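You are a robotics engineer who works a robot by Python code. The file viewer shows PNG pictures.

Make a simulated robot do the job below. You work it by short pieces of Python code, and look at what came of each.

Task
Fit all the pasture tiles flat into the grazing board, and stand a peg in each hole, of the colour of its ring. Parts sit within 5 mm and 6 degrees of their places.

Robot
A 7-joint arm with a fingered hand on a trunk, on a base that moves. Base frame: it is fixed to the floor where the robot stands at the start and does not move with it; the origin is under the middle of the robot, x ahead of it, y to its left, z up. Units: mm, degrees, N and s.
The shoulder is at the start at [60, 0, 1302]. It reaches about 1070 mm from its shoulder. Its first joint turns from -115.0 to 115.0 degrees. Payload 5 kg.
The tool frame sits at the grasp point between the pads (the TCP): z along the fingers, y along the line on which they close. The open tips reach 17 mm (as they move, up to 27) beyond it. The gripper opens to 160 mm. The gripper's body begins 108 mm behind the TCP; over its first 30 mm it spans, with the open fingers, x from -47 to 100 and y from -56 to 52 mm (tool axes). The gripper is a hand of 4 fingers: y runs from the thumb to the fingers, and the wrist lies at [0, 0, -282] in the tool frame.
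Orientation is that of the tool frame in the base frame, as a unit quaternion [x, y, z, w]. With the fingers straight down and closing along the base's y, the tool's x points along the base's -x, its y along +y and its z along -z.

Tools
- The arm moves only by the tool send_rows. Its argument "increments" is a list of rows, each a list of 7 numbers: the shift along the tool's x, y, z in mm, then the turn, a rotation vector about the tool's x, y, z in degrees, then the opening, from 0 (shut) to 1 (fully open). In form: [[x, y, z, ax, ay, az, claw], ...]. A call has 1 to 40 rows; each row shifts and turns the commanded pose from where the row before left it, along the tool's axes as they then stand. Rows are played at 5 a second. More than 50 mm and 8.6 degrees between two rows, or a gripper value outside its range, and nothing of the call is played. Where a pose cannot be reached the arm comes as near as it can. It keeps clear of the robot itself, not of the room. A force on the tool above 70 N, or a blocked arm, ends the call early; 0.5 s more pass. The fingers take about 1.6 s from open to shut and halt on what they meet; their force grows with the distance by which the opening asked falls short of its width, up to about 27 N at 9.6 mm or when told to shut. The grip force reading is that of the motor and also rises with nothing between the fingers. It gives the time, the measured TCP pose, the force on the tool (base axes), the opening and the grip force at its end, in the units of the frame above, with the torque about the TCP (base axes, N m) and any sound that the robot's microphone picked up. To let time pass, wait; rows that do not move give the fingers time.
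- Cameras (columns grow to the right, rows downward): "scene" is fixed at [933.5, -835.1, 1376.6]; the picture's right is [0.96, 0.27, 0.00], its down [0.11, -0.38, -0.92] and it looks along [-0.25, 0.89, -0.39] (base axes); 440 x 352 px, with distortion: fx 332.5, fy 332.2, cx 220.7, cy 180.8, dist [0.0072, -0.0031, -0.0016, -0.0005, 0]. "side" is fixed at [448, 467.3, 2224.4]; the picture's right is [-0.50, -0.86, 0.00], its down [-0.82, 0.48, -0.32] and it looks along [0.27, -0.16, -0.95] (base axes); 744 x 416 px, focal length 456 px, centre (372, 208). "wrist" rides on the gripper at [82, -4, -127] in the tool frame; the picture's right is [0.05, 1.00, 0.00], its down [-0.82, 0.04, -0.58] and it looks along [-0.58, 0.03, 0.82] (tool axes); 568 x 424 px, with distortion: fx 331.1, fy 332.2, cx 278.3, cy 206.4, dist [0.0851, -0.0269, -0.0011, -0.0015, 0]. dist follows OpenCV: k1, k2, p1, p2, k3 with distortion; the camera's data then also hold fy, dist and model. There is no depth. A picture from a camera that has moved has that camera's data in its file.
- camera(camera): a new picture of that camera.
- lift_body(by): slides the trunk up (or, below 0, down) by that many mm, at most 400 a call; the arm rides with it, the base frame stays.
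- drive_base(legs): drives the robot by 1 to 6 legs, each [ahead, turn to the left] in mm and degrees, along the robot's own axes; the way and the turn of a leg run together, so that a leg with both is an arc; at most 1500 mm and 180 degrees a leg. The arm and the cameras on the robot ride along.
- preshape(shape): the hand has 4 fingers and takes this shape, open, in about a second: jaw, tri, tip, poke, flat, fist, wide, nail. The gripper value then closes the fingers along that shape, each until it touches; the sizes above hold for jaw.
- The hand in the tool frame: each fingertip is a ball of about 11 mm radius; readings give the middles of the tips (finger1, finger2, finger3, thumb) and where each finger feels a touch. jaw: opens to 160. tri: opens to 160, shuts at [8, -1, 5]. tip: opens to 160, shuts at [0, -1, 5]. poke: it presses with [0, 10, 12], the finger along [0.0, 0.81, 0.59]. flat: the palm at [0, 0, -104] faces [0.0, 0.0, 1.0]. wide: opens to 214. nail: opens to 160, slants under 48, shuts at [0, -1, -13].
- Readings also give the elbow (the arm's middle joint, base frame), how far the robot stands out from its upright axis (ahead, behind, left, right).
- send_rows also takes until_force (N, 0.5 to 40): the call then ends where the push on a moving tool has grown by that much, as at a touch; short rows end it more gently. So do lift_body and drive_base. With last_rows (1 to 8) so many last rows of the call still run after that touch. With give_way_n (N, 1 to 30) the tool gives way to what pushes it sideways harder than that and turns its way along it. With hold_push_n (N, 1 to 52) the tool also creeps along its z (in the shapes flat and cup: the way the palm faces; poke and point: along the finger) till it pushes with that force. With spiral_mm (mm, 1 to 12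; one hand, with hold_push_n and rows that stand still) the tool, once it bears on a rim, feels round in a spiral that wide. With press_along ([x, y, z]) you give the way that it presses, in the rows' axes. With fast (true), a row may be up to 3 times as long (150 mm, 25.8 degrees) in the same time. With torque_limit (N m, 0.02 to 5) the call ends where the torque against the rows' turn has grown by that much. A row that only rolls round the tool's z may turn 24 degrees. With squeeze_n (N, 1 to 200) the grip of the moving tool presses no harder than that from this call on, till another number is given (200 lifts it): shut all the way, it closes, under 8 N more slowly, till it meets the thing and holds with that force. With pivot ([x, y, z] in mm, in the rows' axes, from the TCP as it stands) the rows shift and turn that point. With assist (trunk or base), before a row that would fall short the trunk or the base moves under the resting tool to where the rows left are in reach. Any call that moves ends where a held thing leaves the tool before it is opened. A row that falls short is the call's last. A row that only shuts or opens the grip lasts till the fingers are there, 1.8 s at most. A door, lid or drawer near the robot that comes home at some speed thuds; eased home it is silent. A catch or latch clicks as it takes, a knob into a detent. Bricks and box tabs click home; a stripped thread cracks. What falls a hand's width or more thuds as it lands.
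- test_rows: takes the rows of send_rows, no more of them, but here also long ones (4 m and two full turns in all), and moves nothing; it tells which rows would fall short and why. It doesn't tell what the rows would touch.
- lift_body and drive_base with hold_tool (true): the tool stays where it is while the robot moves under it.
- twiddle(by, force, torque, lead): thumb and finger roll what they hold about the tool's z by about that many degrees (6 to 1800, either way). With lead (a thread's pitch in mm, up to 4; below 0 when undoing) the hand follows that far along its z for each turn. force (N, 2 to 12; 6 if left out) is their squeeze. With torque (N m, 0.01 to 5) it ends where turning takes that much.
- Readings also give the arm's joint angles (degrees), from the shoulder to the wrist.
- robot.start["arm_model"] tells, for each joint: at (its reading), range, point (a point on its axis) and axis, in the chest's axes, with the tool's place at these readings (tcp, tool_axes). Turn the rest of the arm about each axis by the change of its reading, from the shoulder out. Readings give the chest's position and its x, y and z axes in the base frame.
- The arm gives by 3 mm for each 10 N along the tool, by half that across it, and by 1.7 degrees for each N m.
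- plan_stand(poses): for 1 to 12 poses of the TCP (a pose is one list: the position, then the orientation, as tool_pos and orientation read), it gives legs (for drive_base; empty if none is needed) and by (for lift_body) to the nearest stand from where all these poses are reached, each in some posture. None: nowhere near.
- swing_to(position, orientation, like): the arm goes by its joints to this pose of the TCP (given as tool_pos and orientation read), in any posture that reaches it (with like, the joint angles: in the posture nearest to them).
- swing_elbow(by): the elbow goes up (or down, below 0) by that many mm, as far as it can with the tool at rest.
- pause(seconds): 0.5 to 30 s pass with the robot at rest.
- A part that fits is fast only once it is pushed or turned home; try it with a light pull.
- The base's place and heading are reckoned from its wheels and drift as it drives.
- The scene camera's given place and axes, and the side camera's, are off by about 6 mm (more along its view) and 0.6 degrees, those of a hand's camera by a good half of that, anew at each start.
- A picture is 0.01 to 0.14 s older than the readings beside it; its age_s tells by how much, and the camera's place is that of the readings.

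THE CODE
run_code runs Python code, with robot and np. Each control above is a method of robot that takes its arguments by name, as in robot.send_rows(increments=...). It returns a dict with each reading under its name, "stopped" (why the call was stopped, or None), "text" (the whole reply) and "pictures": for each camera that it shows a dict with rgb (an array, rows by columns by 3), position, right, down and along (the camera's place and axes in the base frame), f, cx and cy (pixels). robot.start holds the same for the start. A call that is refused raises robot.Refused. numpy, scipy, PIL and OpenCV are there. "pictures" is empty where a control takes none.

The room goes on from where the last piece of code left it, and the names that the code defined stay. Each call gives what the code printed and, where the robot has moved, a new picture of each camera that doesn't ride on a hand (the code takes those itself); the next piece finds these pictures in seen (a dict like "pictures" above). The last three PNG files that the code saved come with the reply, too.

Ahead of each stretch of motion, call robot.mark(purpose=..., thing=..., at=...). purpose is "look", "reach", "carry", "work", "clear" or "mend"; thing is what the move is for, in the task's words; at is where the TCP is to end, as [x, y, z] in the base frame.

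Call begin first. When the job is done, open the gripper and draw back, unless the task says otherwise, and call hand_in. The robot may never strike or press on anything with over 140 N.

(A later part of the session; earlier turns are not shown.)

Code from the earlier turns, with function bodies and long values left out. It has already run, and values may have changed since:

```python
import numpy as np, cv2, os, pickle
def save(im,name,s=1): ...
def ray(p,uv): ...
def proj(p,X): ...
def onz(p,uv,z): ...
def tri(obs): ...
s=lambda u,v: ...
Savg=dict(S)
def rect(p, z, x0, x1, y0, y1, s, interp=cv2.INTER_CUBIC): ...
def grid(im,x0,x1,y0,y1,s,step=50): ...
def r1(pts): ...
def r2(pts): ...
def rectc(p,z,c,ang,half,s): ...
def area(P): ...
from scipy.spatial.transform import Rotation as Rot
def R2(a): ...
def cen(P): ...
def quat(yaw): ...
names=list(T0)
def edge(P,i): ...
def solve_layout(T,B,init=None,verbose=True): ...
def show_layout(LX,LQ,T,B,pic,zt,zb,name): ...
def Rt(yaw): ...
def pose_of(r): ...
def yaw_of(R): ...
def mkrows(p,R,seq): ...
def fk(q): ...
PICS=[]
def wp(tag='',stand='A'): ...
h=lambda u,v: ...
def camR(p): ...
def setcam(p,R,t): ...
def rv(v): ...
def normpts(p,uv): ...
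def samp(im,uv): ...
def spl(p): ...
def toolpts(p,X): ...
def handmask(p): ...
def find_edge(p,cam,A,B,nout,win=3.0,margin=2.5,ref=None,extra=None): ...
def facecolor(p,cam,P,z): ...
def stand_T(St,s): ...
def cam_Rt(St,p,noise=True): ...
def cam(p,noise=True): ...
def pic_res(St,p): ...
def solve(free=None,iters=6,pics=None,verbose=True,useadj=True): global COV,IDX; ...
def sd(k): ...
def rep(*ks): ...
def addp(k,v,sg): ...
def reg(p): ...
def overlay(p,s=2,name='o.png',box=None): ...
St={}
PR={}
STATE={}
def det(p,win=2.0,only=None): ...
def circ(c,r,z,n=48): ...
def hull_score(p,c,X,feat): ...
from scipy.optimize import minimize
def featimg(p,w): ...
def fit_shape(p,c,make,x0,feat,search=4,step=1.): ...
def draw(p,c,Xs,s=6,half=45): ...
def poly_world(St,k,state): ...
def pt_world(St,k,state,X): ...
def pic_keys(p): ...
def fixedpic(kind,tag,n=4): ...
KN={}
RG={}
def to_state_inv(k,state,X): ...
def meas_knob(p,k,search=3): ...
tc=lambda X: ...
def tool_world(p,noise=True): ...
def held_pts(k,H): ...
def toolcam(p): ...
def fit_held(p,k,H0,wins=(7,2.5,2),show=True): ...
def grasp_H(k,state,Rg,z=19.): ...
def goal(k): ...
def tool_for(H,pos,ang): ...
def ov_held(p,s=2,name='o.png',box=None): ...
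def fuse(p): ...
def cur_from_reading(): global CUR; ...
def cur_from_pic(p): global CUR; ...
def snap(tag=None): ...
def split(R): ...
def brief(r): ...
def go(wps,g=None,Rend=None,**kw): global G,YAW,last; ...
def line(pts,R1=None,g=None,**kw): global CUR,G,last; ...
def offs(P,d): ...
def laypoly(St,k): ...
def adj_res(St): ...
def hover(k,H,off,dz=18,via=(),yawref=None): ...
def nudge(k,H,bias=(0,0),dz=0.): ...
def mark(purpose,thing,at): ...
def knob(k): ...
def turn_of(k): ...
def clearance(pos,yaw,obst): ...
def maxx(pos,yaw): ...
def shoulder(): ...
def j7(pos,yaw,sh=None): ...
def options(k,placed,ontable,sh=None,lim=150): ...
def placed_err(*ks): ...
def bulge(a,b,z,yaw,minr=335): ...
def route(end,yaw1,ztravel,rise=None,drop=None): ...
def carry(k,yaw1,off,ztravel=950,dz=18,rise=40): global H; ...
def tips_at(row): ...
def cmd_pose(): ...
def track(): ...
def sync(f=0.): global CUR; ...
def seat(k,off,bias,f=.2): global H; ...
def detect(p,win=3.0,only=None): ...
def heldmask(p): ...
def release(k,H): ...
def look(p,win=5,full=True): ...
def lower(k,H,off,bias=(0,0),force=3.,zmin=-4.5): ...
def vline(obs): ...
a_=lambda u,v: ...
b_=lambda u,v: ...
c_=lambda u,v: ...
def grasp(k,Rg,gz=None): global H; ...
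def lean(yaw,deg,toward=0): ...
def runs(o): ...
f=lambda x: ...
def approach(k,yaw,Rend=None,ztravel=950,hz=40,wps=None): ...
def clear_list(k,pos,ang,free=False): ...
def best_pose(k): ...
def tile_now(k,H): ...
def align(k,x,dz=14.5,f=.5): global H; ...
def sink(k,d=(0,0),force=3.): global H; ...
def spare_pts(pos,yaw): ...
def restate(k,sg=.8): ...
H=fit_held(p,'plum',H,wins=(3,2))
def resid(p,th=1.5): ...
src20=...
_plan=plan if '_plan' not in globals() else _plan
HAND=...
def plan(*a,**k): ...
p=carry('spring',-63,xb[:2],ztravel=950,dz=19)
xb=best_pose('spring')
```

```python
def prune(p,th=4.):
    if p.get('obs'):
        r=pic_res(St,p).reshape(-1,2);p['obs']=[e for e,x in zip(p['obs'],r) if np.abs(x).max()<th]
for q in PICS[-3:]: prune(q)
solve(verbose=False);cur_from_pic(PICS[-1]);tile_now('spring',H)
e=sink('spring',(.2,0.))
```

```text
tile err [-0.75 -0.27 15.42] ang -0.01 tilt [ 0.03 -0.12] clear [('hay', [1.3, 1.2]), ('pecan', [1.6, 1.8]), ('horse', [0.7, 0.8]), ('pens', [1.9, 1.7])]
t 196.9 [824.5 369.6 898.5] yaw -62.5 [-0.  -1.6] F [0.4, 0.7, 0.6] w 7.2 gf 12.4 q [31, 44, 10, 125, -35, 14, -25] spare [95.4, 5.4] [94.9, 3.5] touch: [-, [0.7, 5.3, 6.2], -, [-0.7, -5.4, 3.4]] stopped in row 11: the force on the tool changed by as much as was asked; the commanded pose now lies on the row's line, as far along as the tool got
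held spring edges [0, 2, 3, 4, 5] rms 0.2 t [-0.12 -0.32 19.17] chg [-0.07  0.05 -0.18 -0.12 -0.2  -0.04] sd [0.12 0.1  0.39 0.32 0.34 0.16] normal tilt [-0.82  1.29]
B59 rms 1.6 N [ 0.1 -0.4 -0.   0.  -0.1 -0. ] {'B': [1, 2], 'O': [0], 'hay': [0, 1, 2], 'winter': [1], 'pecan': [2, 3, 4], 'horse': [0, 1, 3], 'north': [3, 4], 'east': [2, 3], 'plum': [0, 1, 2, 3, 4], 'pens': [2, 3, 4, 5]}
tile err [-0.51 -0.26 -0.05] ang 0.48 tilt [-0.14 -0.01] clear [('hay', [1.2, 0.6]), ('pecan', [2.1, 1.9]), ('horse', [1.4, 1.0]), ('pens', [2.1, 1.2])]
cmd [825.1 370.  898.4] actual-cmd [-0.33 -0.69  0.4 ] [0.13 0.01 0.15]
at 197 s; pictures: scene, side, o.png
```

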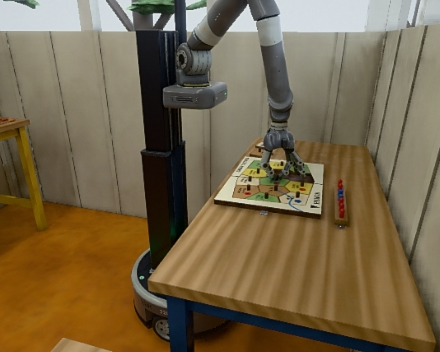

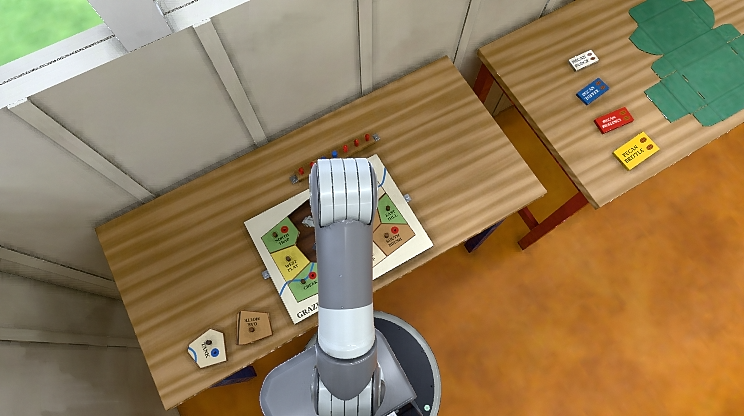

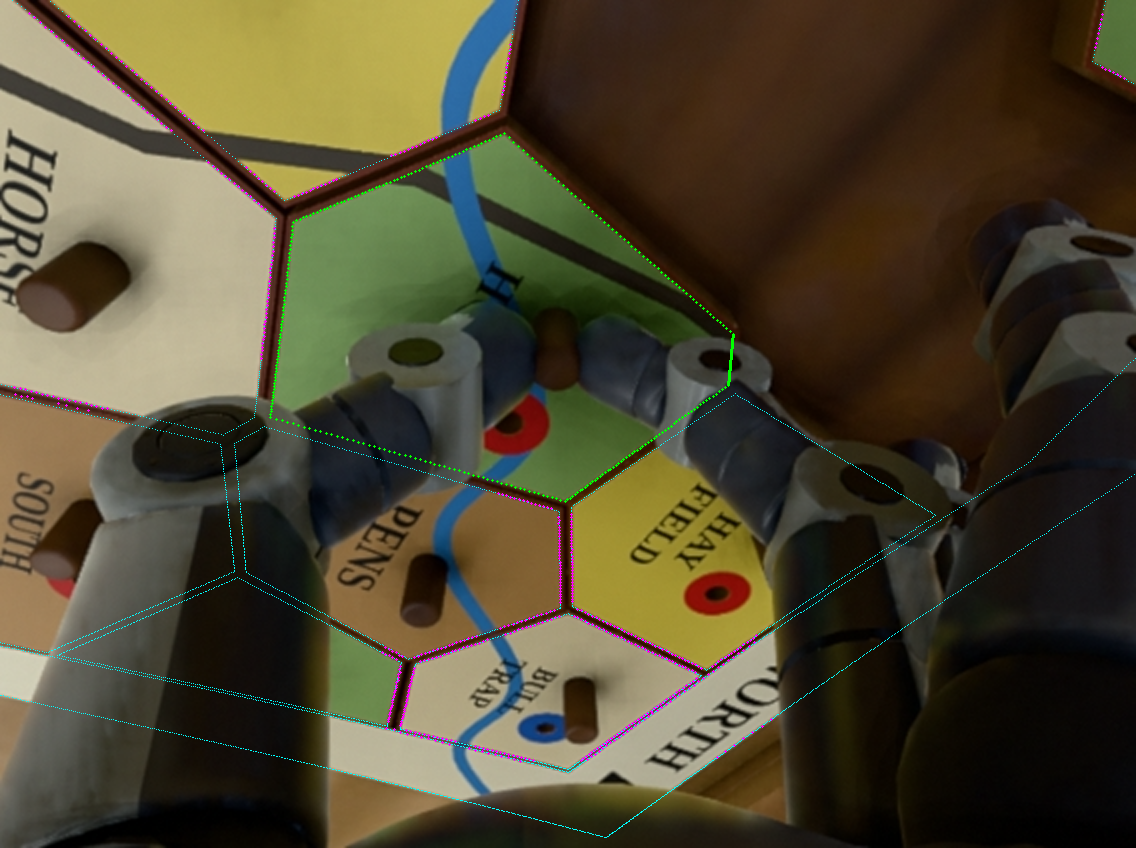

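```python
src21=r'''
def look(p,win=5,full=True):
    det(p,win);solve(free=['N_'+p['tag']],pics=[p],verbose=False,useadj=False,iters=3);det(p,2)
    solve(iters=3,verbose=False);n=len(p['obs']);prune(p)
    if len(p['obs'])<n: solve(iters=2,verbose=False)
    d={}
    for e in p['obs']: d.setdefault(e['k'],[]).append(e['i'])
    print(p['tag'],'rms %.1f'%np.sqrt(np.mean(pic_res(St,p)**2)) if p['obs'] else '','N',np.round(St['N_'+p['tag']],1),'pruned',n-len(p['obs']),{k:len(v) for k,v in d.items()})
    cur_from_pic(p)
'''
exec(src21);prune(PICS[-1])
p=release('spring',H)
p=approach('oak',17,ztravel=942);resid(p)
```

```text
t 198.6 [825.1 370.1 903.5] yaw -62.5 [-0.  -1.6] F [0.2, 0.0, -0.5] w 28.4 gf 0.1 q [32, 43, 10, 125, -35, 14, -26] spare [123.0, -12.5] [119.8, -11.5]
B60 rms 0.5 N [-0.4 -0.4  0.4 -0.  -0.   0.1] pruned 1 {'B': 3, 'O': 1, 'hay': 4, 'pecan': 3, 'horse': 3, 'north': 2, 'spring': 5, 'east': 3, 'plum': 5, 'pens': 4}
spring off its place [-0.35 -0.38  0.41] sd [0.27 0.32 0.18]
t 201.7 [697.9 721.8 930.9] yaw 16.9 [-0.1 -0. ] F [-0.6, 0.3, -0.3] w 47.6 gf 0.1 q [-26, 35, 11, 141, -54, 10, -23] spare [123.7, -14.0] [124.7, -15.4]
B61 rms 0.5 N [ 0.7 -0.1  0.3  0.1  0.  -0. ] pruned 0 {'B': 1, 'O': 1, 'west': 1, 'tank': 3, 'oak': 6}
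oak knob [696.94 722.14] moved [-1.7   1.38] score 3.1
big []
at 202 s; pictures: scene, side, o.png
```

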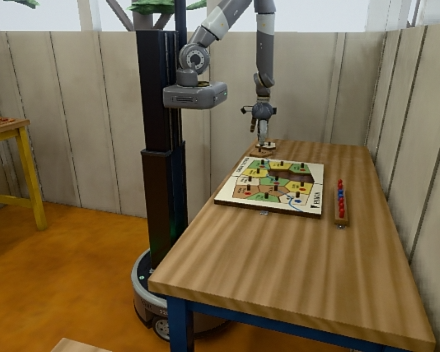

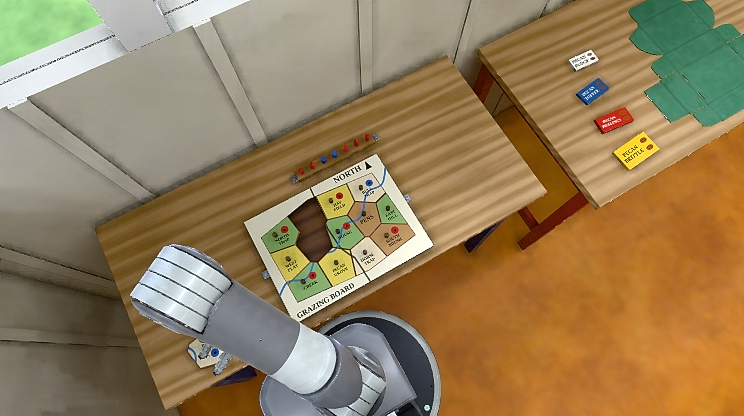

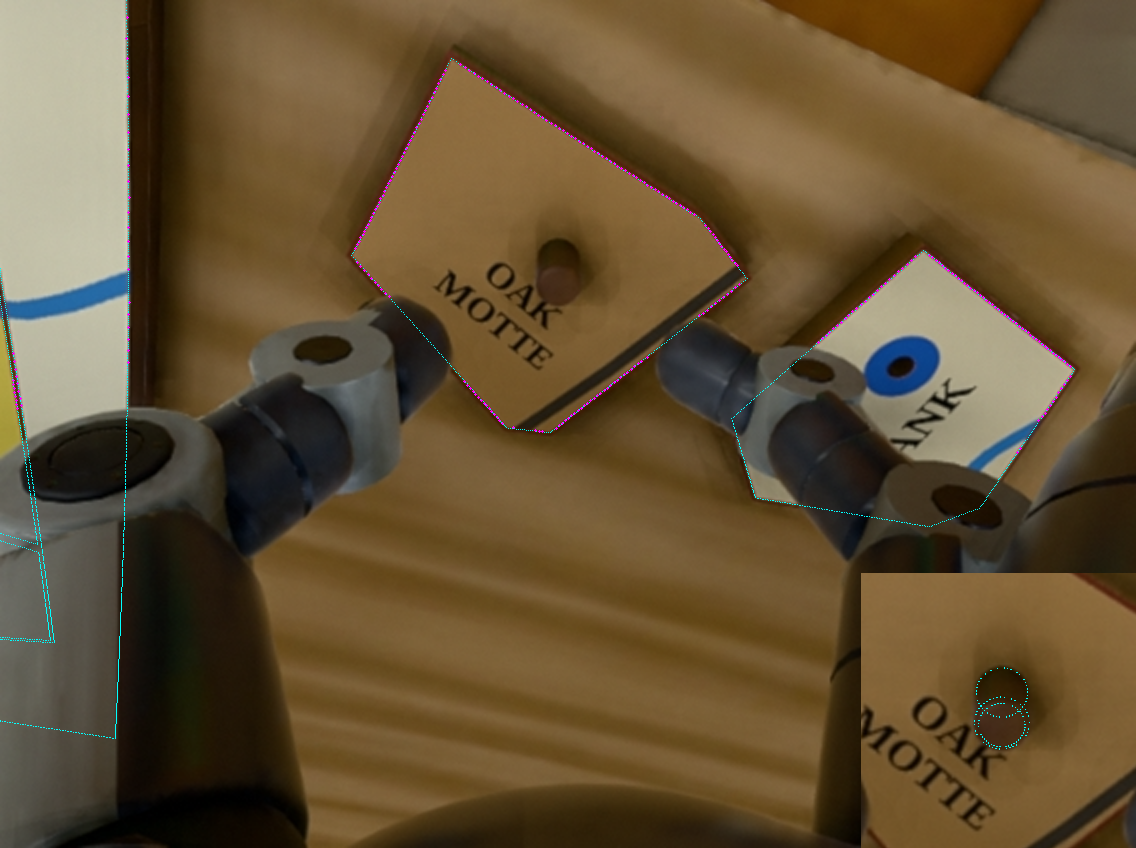

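```python
xb=best_pose('oak')
grasp('oak',Rt(17))
p=carry('oak',-141,xb[:2],ztravel=950,dz=19,rise=38);xb=best_pose('oak');resid(p)
_=align('oak',xb,dz=14.5,f=.5)
```

```text
best oak [-0.63  0.48 -0.02] {'hay0': [1.4, 1.5], 'north1': [1.5, 1.5], 'spring2': [1.5, 1.6], 'B3': [1.4, 1.3], 'B4': [1.6, 1.6]}
cmd [700.  721.6 931.4] actual-cmd [-0.93  0.76 -0.25] [0.06 0.02 0.07]
t 203.4 [696.7 722.4 892.8] yaw 16.8 [-0.1  0. ] F [-0.1, -0.5, 0.7] w 27.4 gf 0.1 q [-38, 41, 0, 139, -53, 0, -17] spare [120.2, -11.0] [122.5, -13.2]
knob in tool [-0.2 -0.5  6.8] score 1.8
t 204.9 [696.8 722.6 892.4] yaw 16.8 [-0.1  0. ] F [-0.1, 0.6, -0.3] w 9.9 gf 11.6 q [-38, 41, 0, 139, -53, 0, -17] spare [114.3, -6.6] [112.6, -4.7] mean force: [-0.14, -0.23, 0.16] touch: [-, [0.2, 4.8, 5.9], -, [1.0, -7.1, 4.0]]
t 209.7 [927.4 419.9 918.7] yaw -140.9 [-1.8 -1. ] F [0.0, -0.1, -1.3] w 9.0 gf 11.8 q [6, 46, -6, 111, 2, 26, 26] spare [94.3, 3.4] [102.5, 2.5] touch: [-, [-0.1, 6.3, 5.5], -, [1.2, -6.6, 4.5]]
held oak edges [1, 2, 3, 4, 5] rms 0.2 t [ 0.51 -1.26 20.64] chg [ 0.51 -0.66  1.34 -0.18  0.96  1.73] sd [0.12 0.11 0.49 0.28 0.45 0.15] normal tilt [-1.02  1.81]
B62 rms 0.7 N [-0.8  0.4  1.7  0.1  0.1 -0.1] pruned 0 {'B': 2, 'O': 1, 'hay': 3, 'horse': 3, 'north': 3, 'west': 3, 'spring': 1, 'creek': 1, 'pens': 1}
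tile err [-1.62 -1.28 20.05] ang -1.84 tilt [-0.51 -0.39] clear [('hay', [-1.5, 1.2]), ('north', [2.0, 4.1]), ('spring', [-0.4, 0.2]), ('B', [1.1, 3.6]), ('B', [2.9, 3.7])]
best oak [-0.64  0.48 -0.01] {'hay0': [1.4, 1.5], 'north1': [1.5, 1.6], 'spring2': [1.5, 1.6], 'B3': [1.4, 1.3], 'B4': [1.6, 1.5]}
big [('pens', 3, [-2.8, -1.0])]
cmd [927.2 421.2 918.5] actual-cmd [-1.09 -1.76  1.95] [-0.12  0.45 -0.11]
t 210.4 [927.7 421.7 915. ] yaw -139.3 [-1.8 -0.7] F [-0.7, 0.4, -0.7] w 9.0 gf 11.9 q [5, 46, -6, 111, 1, 26, 25] spare [94.3, 3.4] [102.5, 2.5] touch: [-, [-0.5, 6.3, 6.1], -, [1.3, -6.2, 4.1]]
held oak edges [1, 2, 3, 4, 5] rms 0.1 t [ 0.44 -1.35 20.86] chg [-0.07 -0.09  0.22  0.03 -0.14 -0.05] sd [0.12 0.1  0.47 0.28 0.43 0.14] normal tilt [-0.88  1.84]
B63 rms 0.5 N [ 0.4  0.1 -0.5 -0.   0.   0. ] pruned 0 {'B': 1, 'O': 1, 'hay': 2, 'horse': 3, 'north': 3, 'west': 3, 'spring': 1, 'plum': 1}
tile err [-0.36  1.21 13.77] ang -0.14 tilt [-0.2  -0.08] clear [('hay', [2.1, 2.4]), ('north', [0.7, 1.0]), ('spring', [2.2, 2.3]), ('B', [0.8, 1.0]), ('B', [1.4, 1.4])]
cmd [927.9 422.3 913.8] actual-cmd [-0.26 -0.25  0.53] [ 0.08 -0.1  -0.24]
at 210 s; pictures: scene, side, o.png
```

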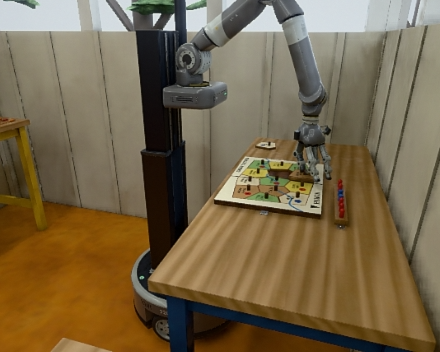

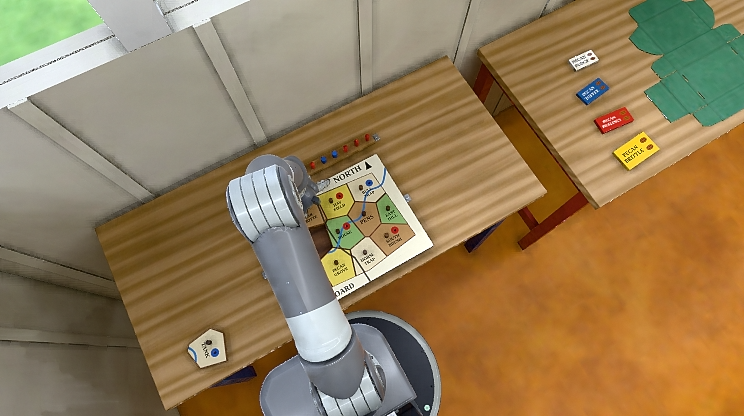

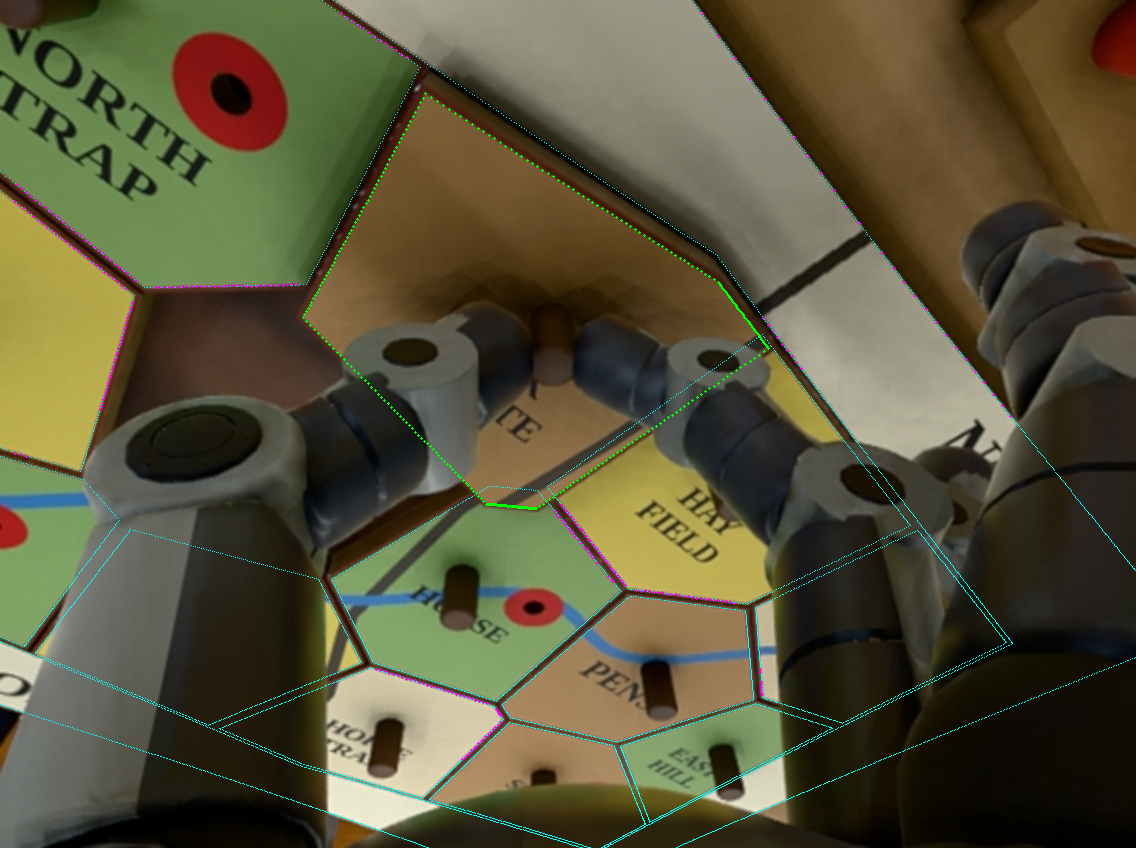

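```python
e=sink('oak',(-.2,-.7))
```

```text
t 212.9 [927.4 420.3 899.9] yaw -139.3 [-1.8 -0.8] F [0.0, 0.1, 0.9] w 8.9 gf 12.1 q [6, 48, -6, 110, 2, 24, 25] spare [94.3, 3.4] [102.5, 2.5] touch: [-, [0.5, 6.8, 5.8], -, [1.0, -7.2, 3.7]] stopped in row 10: the force on the tool changed by as much as was asked; the commanded pose now lies on the row's line, as far along as the tool got
held oak edges [1, 2, 3, 4, 5] rms 0.1 t [ 0.36 -1.45 20.68] chg [-0.07 -0.1  -0.17  0.42 -0.44  0.02] sd [0.12 0.1  0.46 0.28 0.43 0.14] normal tilt [-0.44  2.26]
B64 rms 0.3 N [-0.2  0.6  0.   0.   0.   0. ] pruned 0 {'B': 2, 'O': 1, 'hay': 3, 'horse': 3, 'north': 4, 'west': 2, 'spring': 2}
tile err [-0.74  0.4  -0.35] ang -0.19 tilt [ 0.43 -0.16] clear [('hay', [1.3, 1.6]), ('north', [1.4, 1.7]), ('spring', [1.4, 1.5]), ('B', [1.4, 1.6]), ('B', [1.7, 1.8])]
cmd [927.4 421.6 900.1] actual-cmd [-0.06 -0.43 -0.01] [ 0.14 -0.08 -0.26]
at 213 s; pictures: scene, side, o.png
```

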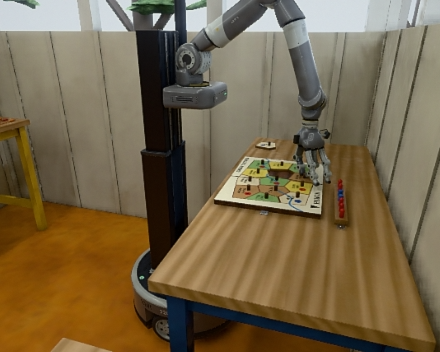

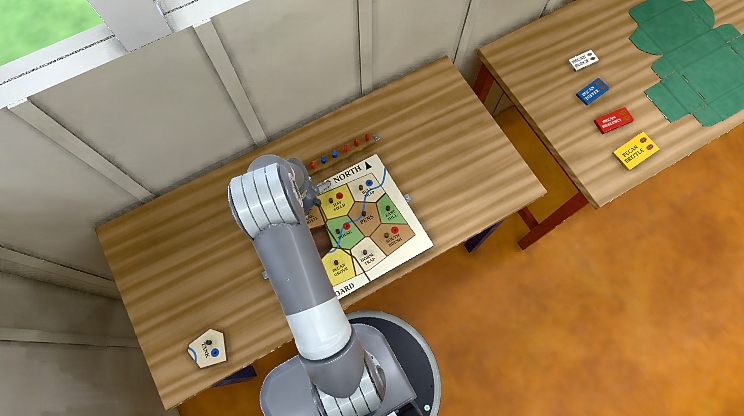

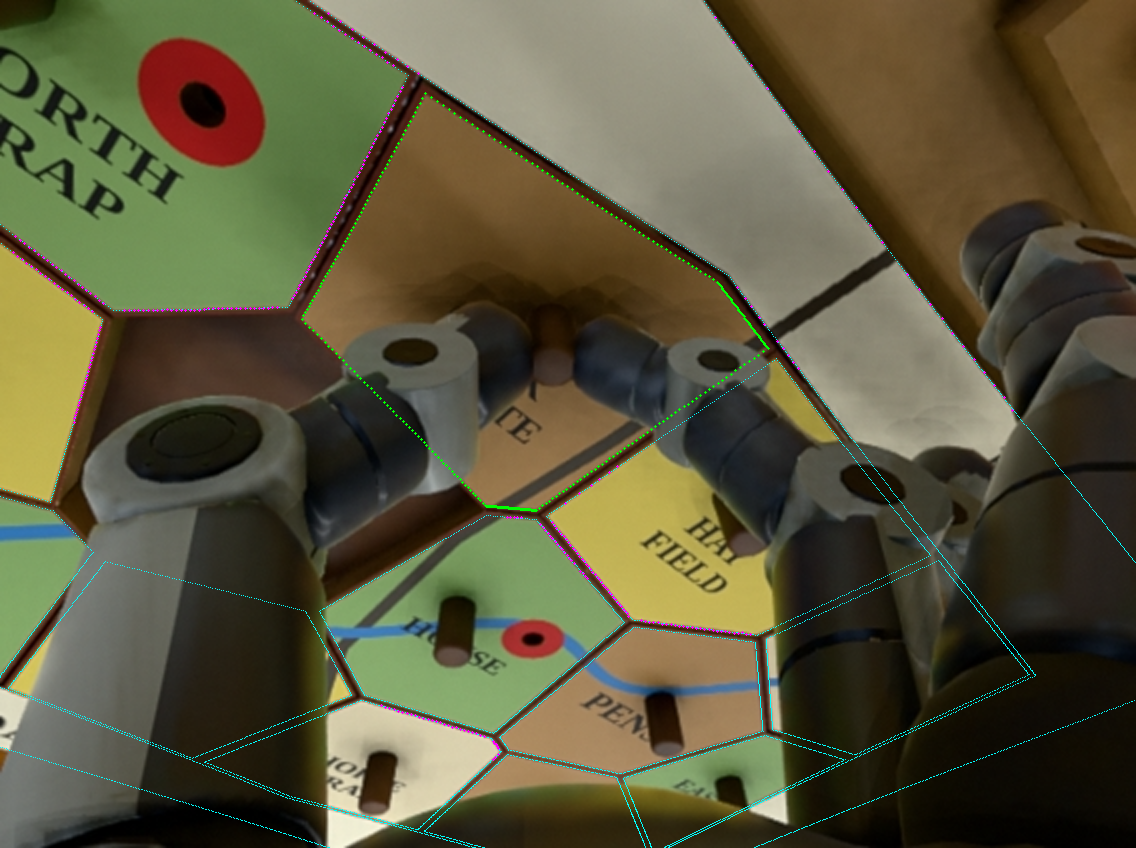

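```python
nudge('oak',H,(.7,.3),0.2)
p=snap();H=fit_held(p,'oak',H,wins=(3,2));look(p,3);tile_now('oak',H)
p=release('oak',H);best_pose('tank')
ob=[knob(j)[:2] for j in names if j!='tank'];gp=goal('tank')[0]
print([(y,round(clearance(gp,y,ob))) for y in range(-130,30,3)],turn_of('tank'))
pickle.dump((St,PR,KN,RG,STATE),open('state.pk','wb'))
```

```text
t 213.5 [929.1 421.8 901.1] yaw -138.8 [-1.9 -0.8] F [-0.4, -0.4, 0.4] w 8.9 gf 12.0 q [6, 48, -6, 110, 2, 24, 25] spare [94.3, 3.4] [102.5, 2.5] touch: [-, [-0.5, 6.9, 6.0], -, [1.0, -8.0, 4.3]]
held oak edges [0, 1, 2, 3, 4, 5] rms 0.7 t [ 0.42 -1.4  20.37] chg [ 0.05  0.05 -0.31 -0.26  0.48  0.51] sd [0.12 0.1  0.45 0.27 0.38 0.14] normal tilt [-0.94  1.99]
B65 rms 0.4 N [-1.4 -0.4 -0.8  0.   0.   0. ] pruned 0 {'B': 2, 'O': 1, 'hay': 3, 'horse': 3, 'north': 4, 'west': 2, 'spring': 2, 'plum': 1}
tile err [-0.47  0.48  0.1 ] ang -0.15 tilt [-0.13 -0.29] clear [('hay', [1.4, 1.6]), ('north', [1.4, 1.7]), ('spring', [1.7, 1.8]), ('B', [1.1, 1.3]), ('B', [1.4, 1.5])]
t 215.2 [928.3 420.7 905.1] yaw -138.8 [-1.9 -0.8] F [0.1, 0.1, 0.3] w 29.4 gf 0.0 q [6, 48, -6, 110, 1, 25, 25] spare [124.1, -14.0] [121.1, -10.8]
B66 rms 0.7 N [ 0.6  0.5  0.4  0.1 -0.   0. ] pruned 0 {'B': 2, 'O': 1, 'hay': 4, 'horse': 3, 'north': 4, 'west': 2, 'spring': 2, 'plum': 3, 'oak': 6}
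oak off its place [0.3  0.74 0.11] sd [0.29 0.27 0.12]
best tank [-0.03 -0.08  0.18] {'pecan0': [2.0, 2.0], 'north1': [2.5, 2.4], 'west2': [2.3, 2.1], 'spring3': [1.5, 1.9], 'creek4': [1.4, 1.4], 'oak5': [1.4, 1.3]}
[(-130, -12), (-127, -7), (-124, -2), (-121, 3), (-118, 8), (-115, 11), (-112, 6), (-109, 1), (-106, -4), (-103, -9), (-100, -14), (-97, -16), (-94, -12), (-91, -7), (-88, -2), (-85, 3), (-82, 8), (-79, 13), (-76, 9), (-73, 4), (-70, -1), (-67, -6), (-64, -10), (-61, -15), (-58, -15), (-55, -10), (-52, -4), (-49, 1), (-46, 6), (-43, 12), (-40, 7), (-37, 2), (-34, -4), (-31, -9), (-28, -14), (-25, -15), (-22, -11), (-19, -7), (-16, -2), (-13, 3), (-10, 4), (-7, 3), (-4, 3), (-1, 3), (2, 5), (5, 8), (8, 11), (11, 14), (14, 15), (17, 11), (20, 8), (23, 6), (26, 4), (29, 3)] 93.58199678866278
at 215 s; pictures: scene, side
```

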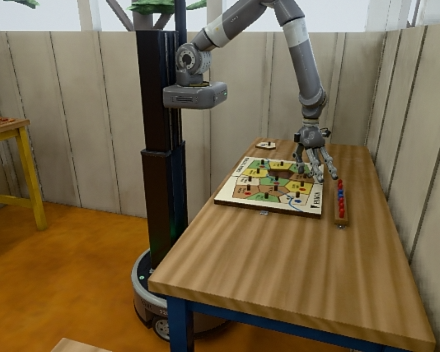

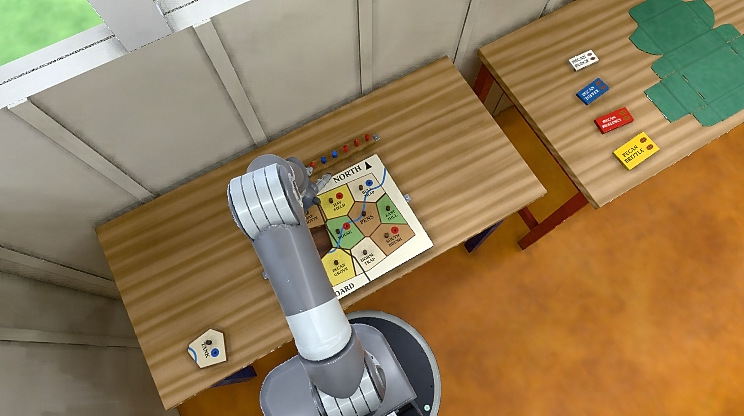

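```python
p=approach('tank',-136.6,ztravel=945);resid(p)
```

```text
t 218.4 [727.9 839.7 932.2] yaw -136.8 [-0.  0.] F [0.2, 0.2, -0.9] w 45.6 gf 0.1 q [-56, 40, -9, 124, 15, 20, 70] spare [124.5, -15.0] [124.5, -14.5]
B67 rms 0.2 N [-0.2 -0.1 -0.1 -0.   0.   0. ] pruned 0 {'O': 2, 'tank': 6}
tank knob [725.83 841.94] moved [-2.71  1.  ] score 6.0
   ring [693.93 840.71] moved [-2.58  1.31] score 6.8
big []
at 218 s; pictures: scene, side, o.png
```

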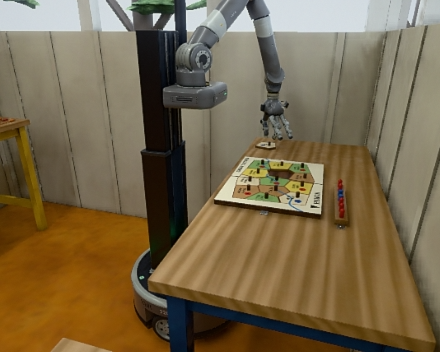

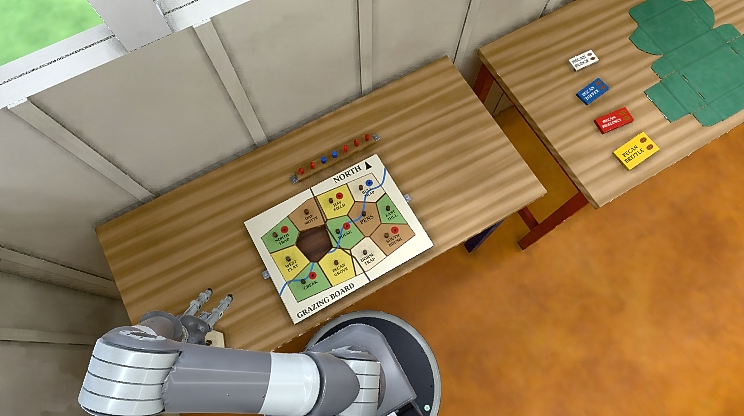

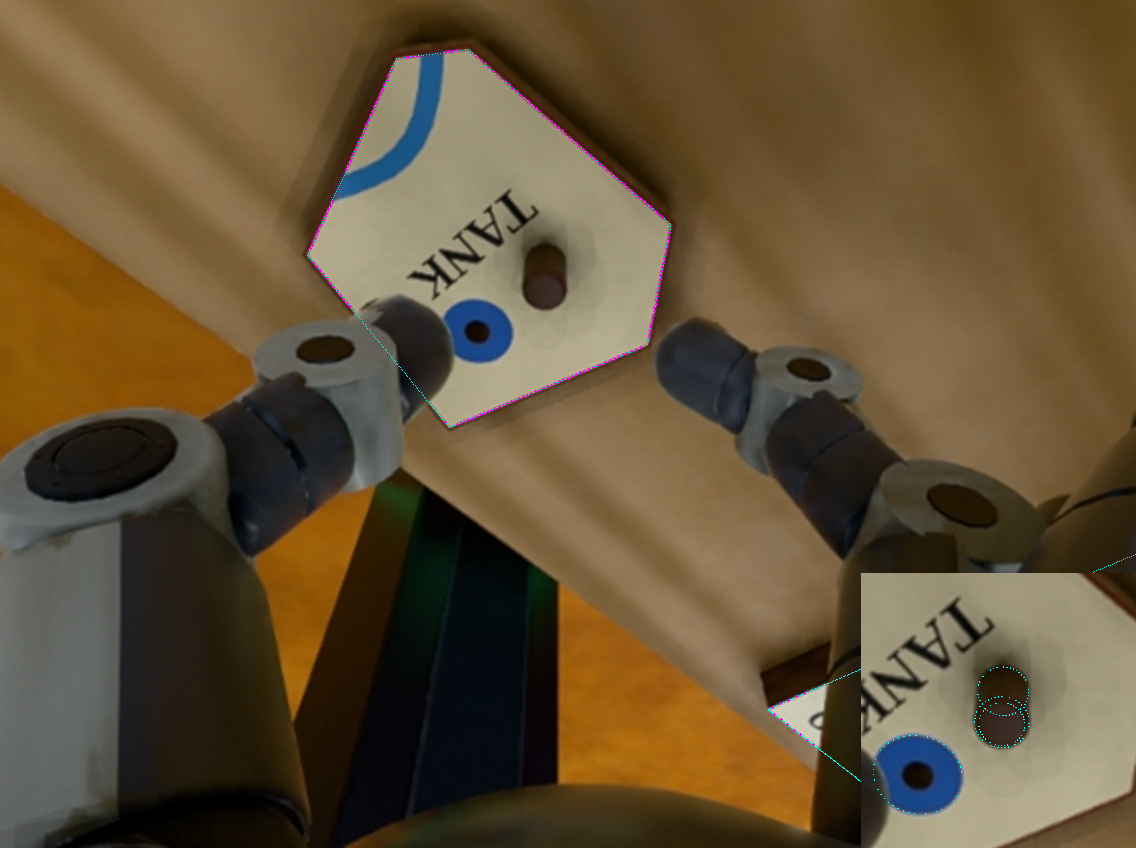

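```python
xb=best_pose('tank')
grasp('tank',Rt(-136.6))
p=carry('tank',-43,xb[:2],ztravel=950,dz=19,rise=40);xb=best_pose('tank');resid(p)
_=align('tank',xb,dz=14.5,f=.5)
print('spare clearance',clearance(CUR[0],yaw_of(CUR[1]),ob))
```

```text
best tank [-0.02 -0.09  0.17] {'pecan0': [2.0, 2.0], 'north1': [2.5, 2.4], 'west2': [2.3, 2.1], 'spring3': [1.5, 1.9], 'creek4': [1.4, 1.3], 'oak5': [1.4, 1.3]}
cmd [729.  841.2 931.3] actual-cmd [-0.8  -1.8   0.25] [ 0.11 -0.08 -0.07]
t 220.1 [726.5 842.4 891.4] yaw -136.8 [-0.  0.] F [0.3, 0.2, -1.0] w 24.4 gf 0.1 q [-54, 45, -7, 123, 18, 15, 70] spare [123.2, -14.6] [117.9, -10.2]
knob in tool [0.  0.4 5.1] score 4.4
t 221.6 [726.4 842.4 891.3] yaw -136.8 [-0.  0.] F [0.1, 0.6, -0.3] w 8.7 gf 12.0 q [-54, 45, -7, 123, 18, 15, 70] spare [113.2, -5.9] [110.8, -3.5] mean force: [-0.07, 0.02, 0.2] touch: [-, [-0.3, 5.6, 6.0], -, [-0.4, -7.1, 4.1]]
t 225.2 [840.5 462.4 918.8] yaw -43.4 [ 1.3 -1.3] F [0.3, 0.2, -1.1] w 8.5 gf 12.3 q [23, 41, 14, 127, -38, 17, -31] spare [94.8, 4.1] [100.8, 3.4] touch: [-, [-0.3, 5.5, 5.9], -, [-0.2, -6.1, 4.6]]
held tank edges [0, 1, 2, 3, 4, 5] rms 0.2 t [ 0.47 -0.98 19.21] chg [ 0.47 -0.38 -0.09 -1.08  0.34 -0.51] sd [0.08 0.06 0.17 0.21 0.22 0.14] normal tilt [-0.33  0.92]
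B68 rms 0.4 N [0.9 0.2 0.  0.  0.  0.1] pruned 0 {'B': 3, 'O': 1, 'hay': 2, 'pecan': 4, 'horse': 2, 'north': 3, 'west': 4, 'spring': 3, 'creek': 3, 'pens': 1, 'oak': 3}
tile err [-0.21  1.54 19.16] ang 0.22 tilt [-0.34 -0.97] clear [('pecan', [2.4, 2.3]), ('north', [1.5, 1.4]), ('west', [0.7, 0.4]), ('spring', [3.1, 3.4]), ('creek', [0.3, 0.3]), ('oak', [2.0, 1.8])]
best tank [-0.01 -0.1   0.12] {'pecan0': [2.0, 2.0], 'north1': [2.5, 2.4], 'west2': [2.2, 2.1], 'spring3': [1.5, 1.9], 'creek4': [1.3, 1.3], 'oak5': [1.4, 1.3]}
big []
cmd [841.6 461.1 918. ] actual-cmd [-0.08  1.1   0.05] [-0.03  0.11 -0.32]
t 226.0 [842.6 458.7 914.6] yaw -43.4 [ 0.3 -0.8] F [0.1, -0.1, -0.7] w 8.5 gf 12.1 q [21, 41, 13, 127, -38, 16, -30] spare [94.8, 4.1] [100.8, 3.4] touch: [-, [-0.6, 5.8, 6.4], -, [0.0, -6.8, 3.8]]
held tank edges [0, 1, 2, 3, 4, 5] rms 0.2 t [ 0.47 -0.94 19.21] chg [ 0.    0.04 -0.   -0.01  0.02  0.  ] sd [0.08 0.06 0.17 0.21 0.22 0.14] normal tilt [-0.35  0.91]
B69 rms 0.3 N [-0.3  1.6 -0.1  0.1 -0.1  0.1] pruned 0 {'B': 2, 'O': 1, 'hay': 2, 'pecan': 4, 'horse': 2, 'north': 2, 'west': 3, 'spring': 3, 'creek': 3, 'pens': 1, 'oak': 3}
tile err [ 0.38 -0.22 14.81] ang 0.19 tilt [-0.11  0.07] clear [('pecan', [2.4, 2.3]), ('north', [2.3, 2.2]), ('west', [2.5, 2.3]), ('spring', [1.4, 1.8]), ('creek', [1.8, 1.7]), ('oak', [1.0, 0.8])]
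cmd [841.9 460.5 913.5] actual-cmd [0.28 0.32 0.25] [-0.11 -0.05 -0.08]
spare clearance 9.231209685102222
at 226 s; pictures: scene, side, o.png
```

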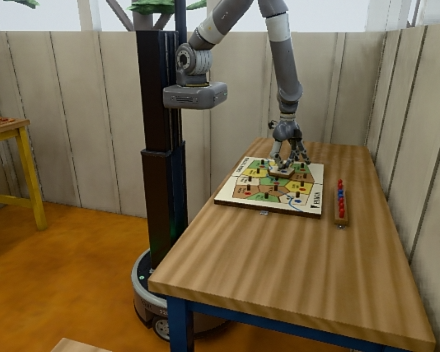

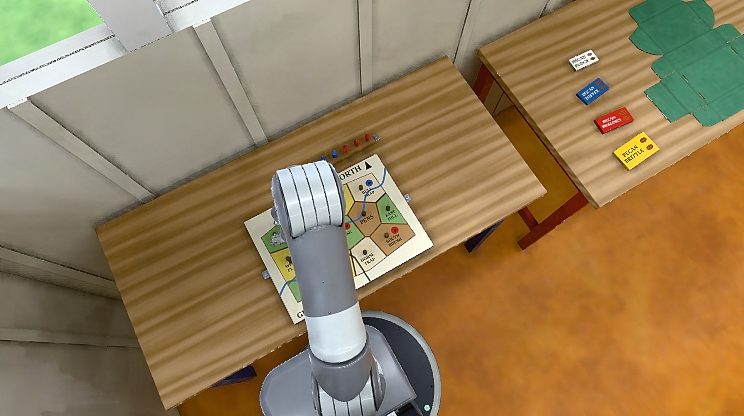

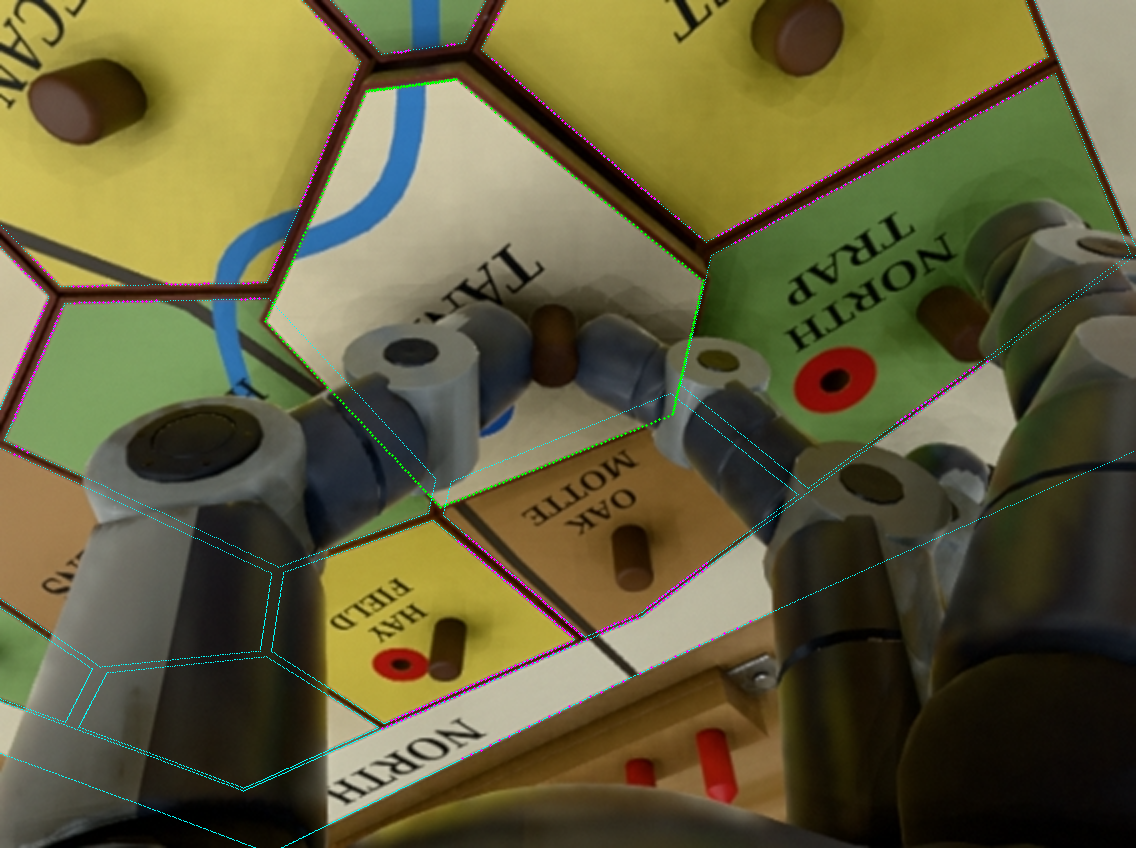

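```python
e=sink('tank',(-.4,0.1))
```

```text
t 228.8 [842.7 460.5 898.7] yaw -43.4 [ 0.3 -0.8] F [0.8, -0.3, 2.0] w 8.5 gf 12.3 q [19, 44, 11, 126, -38, 14, -28] spare [94.8, 4.1] [100.8, 3.4] touch: [-, [0.3, 5.9, 6.4], -, [-0.3, -6.7, 3.3]] stopped in row 11: the force on the tool changed by as much as was asked; the commanded pose now lies on the row's line, as far along as the tool got
held tank edges [0, 1, 2, 3, 4, 5] rms 0.2 t [ 0.53 -0.88 19.06] chg [ 0.06  0.07 -0.15  0.    0.05  0.03] sd [0.08 0.06 0.17 0.21 0.22 0.14] normal tilt [-0.4   0.91]
B70 rms 0.3 N [-0.4 -0.6  0.   0.  -0.1  0. ] pruned 0 {'B': 3, 'O': 1, 'hay': 2, 'pecan': 3, 'north': 3, 'west': 4, 'spring': 3, 'creek': 3, 'oak': 4}
tile err [ 0.38 -0.46 -0.24] ang 0.17 tilt [-0.11  0.09] clear [('pecan', [2.4, 2.3]), ('north', [2.4, 2.4]), ('west', [2.7, 2.5]), ('spring', [1.2, 1.6]), ('creek', [1.9, 1.8]), ('oak', [1.0, 0.7])]
cmd [841.9 460.7 898. ] actual-cmd [ 0.29 -0.22  0.55] [-0.15 -0.09 -0.09]
at 229 s; pictures: scene, side, o.png
```

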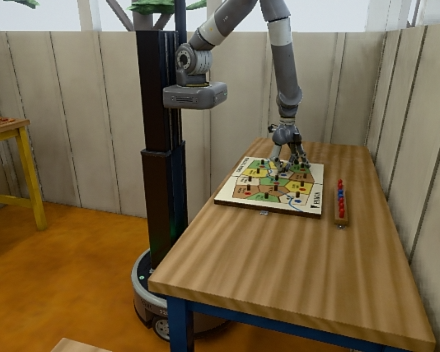

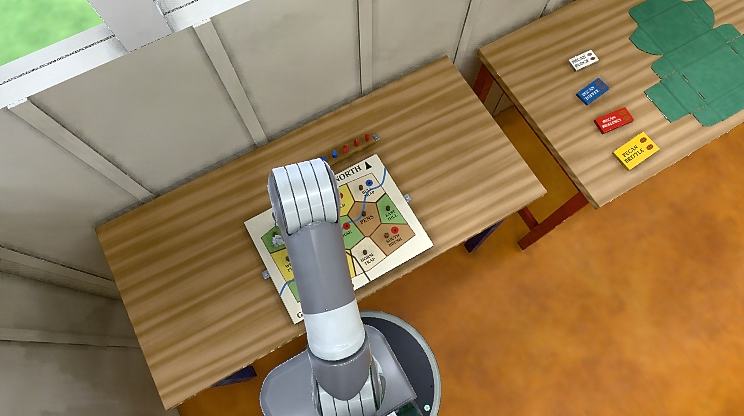

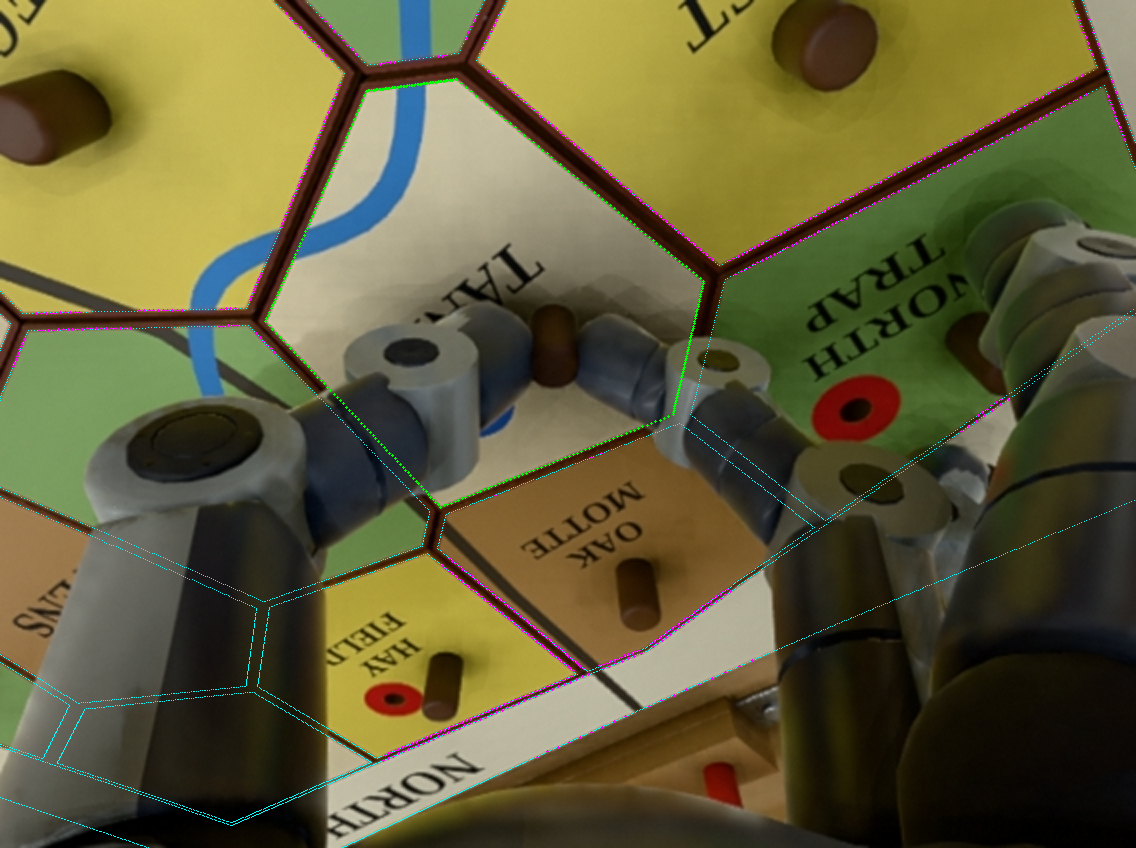

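```python
p=release('tank',H);placed_err(*names)
PT={q['tag']:q for q in PICS}
def redness(p):
    s_=spl(p);return -(s_[:,:,0]-1.6*s_[:,:,1])
def blueness(p):
    s_=spl(p);return -(s_[:,:,2]-s_[:,:,0])
def pegshape(x,red):
    # x,y,r,z0,z1,z2
    X=[circ(x,x[2],x[3]),circ(x,x[2],x[4])]
    if red: X.append(circ(x,.8,x[5],8))
    return np.vstack(X)
def fit_multi(pics,red,x0,free,search=6):
    fs=[(q,cam(q),redness(q) if red else blueness(q)) for q in pics];x0=np.array(x0,float)
    def full(y): x=x0.copy();x[free]=y;return x
    sc=lambda y:-sum(hull_score(q,c,pegshape(full(y),red),f) for q,c,f in fs)/len(fs)
    best=min(((sc(x0[free]+np.r_[dx,dy,np.zeros(len(free)-2)]),dx,dy) for dx in np.arange(-search,search+.1,1.5) for dy in np.arange(-search,search+.1,1.5)))
    y=x0[free]+np.r_[best[1:],np.zeros(len(free)-2)]
    for it in range(3): r=minimize(sc,y,method='Nelder-Mead',options=dict(xatol=.03,fatol=1e-3,initial_simplex=np.vstack([y,y+1.5/(it+1)*np.eye(len(y))])));y=r.x
    return full(y),-r.fun
print(tri([(cam(PT['A30']),h(592,636)),(cam(PT['A31']),h(581,691)),(cam(Savg),s(695,417))]))
print(tri([(cam(PT['A17']),h(684,737)),(cam(PT['A0']),h(828,388)),(cam(Savg),s(894,315))]))
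ims=[]
Sv=dict(Savg)
for nm,pics,red,x0 in [('r375',[PT['A30'],PT['A31'],PT['A33'],Sv],True,[1050,375,6,878,903,909]),('r131',[PT['A17'],PT['A0'],Sv],True,[1048,133,6,878,903,909]),('b293',[PT['A30'],PT['A31'],PT['A33'],Sv],False,[1050,293,8,878,897,0])]:
    x,v=fit_multi(pics,red,x0,[0,1,2,3,4,5] if red else [0,1,2,3,4]);print(nm,np.round(x,1),v)
    ims.append(np.hstack([draw(q,cam(q),[pegshape(x,red)],s=5,half=35) for q in pics[:2]+[Sv]]))
save(np.vstack(ims),'k.png')
```

```text
t 230.5 [841.8 460.4 904.9] yaw -43.4 [ 0.3 -0.8] F [-0.2, -1.3, 0.3] w 30.5 gf 0.0 q [20, 43, 11, 126, -38, 15, -29] spare [124.3, -13.7] [117.0, -8.6]
B71 rms 0.4 N [-0.2  0.2 -0.1  0.  -0.2  0.1] pruned 0 {'B': 3, 'O': 1, 'hay': 4, 'pecan': 4, 'horse': 2, 'north': 4, 'west': 4, 'spring': 5, 'creek': 3, 'plum': 2, 'tank': 6, 'oak': 5}
tank off its place [ 0.35 -0.43  0.16] sd [0.26 0.29 0.15]
hay off its place [-0.71  0.37  0.01] sd [0.24 0.25 0.15]
winter off its place [ 0.18 -0.55  0.14] sd [0.21 0.22 0.13]
pecan off its place [-0.85  0.16  0.11] sd [0.19 0.2  0.11]
horse off its place [-0.14 -0.93  0.06] sd [0.2  0.22 0.09]
north off its place [ 0.61  0.86 -0.02] sd [0.22 0.24 0.11]
west off its place [0.28 0.84 0.01] sd [0.27 0.24 0.13]
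spring off its place [-0.41 -0.5   0.47] sd [0.25 0.3  0.14]
creek off its place [0.57 0.79 0.09] sd [0.22 0.25 0.11]
east off its place [-1.01 -0.44  0.2 ] sd [0.21 0.25 0.13]
plum off its place [0.38 0.05 0.12] sd [0.23 0.27 0.12]
pens off its place [-0.24 -0.72 -0.13] sd [0.25 0.23 0.11]
tank off its place [ 0.35 -0.43  0.16] sd [0.26 0.29 0.15]
oak off its place [ 0.29  0.69 -0.02] sd [0.27 0.26 0.11]
(array([1051.58613433,  372.20531745,  911.48492288]), [array([-1.4,  0.5]), array([-1.2,  0.4]), array([-0.4,  0.5])])
(array([1050.74050854,  132.03945313,  911.58251185]), [array([-0.6,  1.5]), array([-0.2, -0.9]), array([-0.2, -0.1])])
r375 [1055.6  373.8    6.6  879.7  903.3  909.3] 6.153993084994579
r131 [1052.6  133.9    6.5  879.8  903.1  909.2] 6.032425820216072
b293 [1055.4  293.6    7.7  879.4  898.8    0. ] 7.09230233794278
at 230 s; pictures: scene, side, k.png
```

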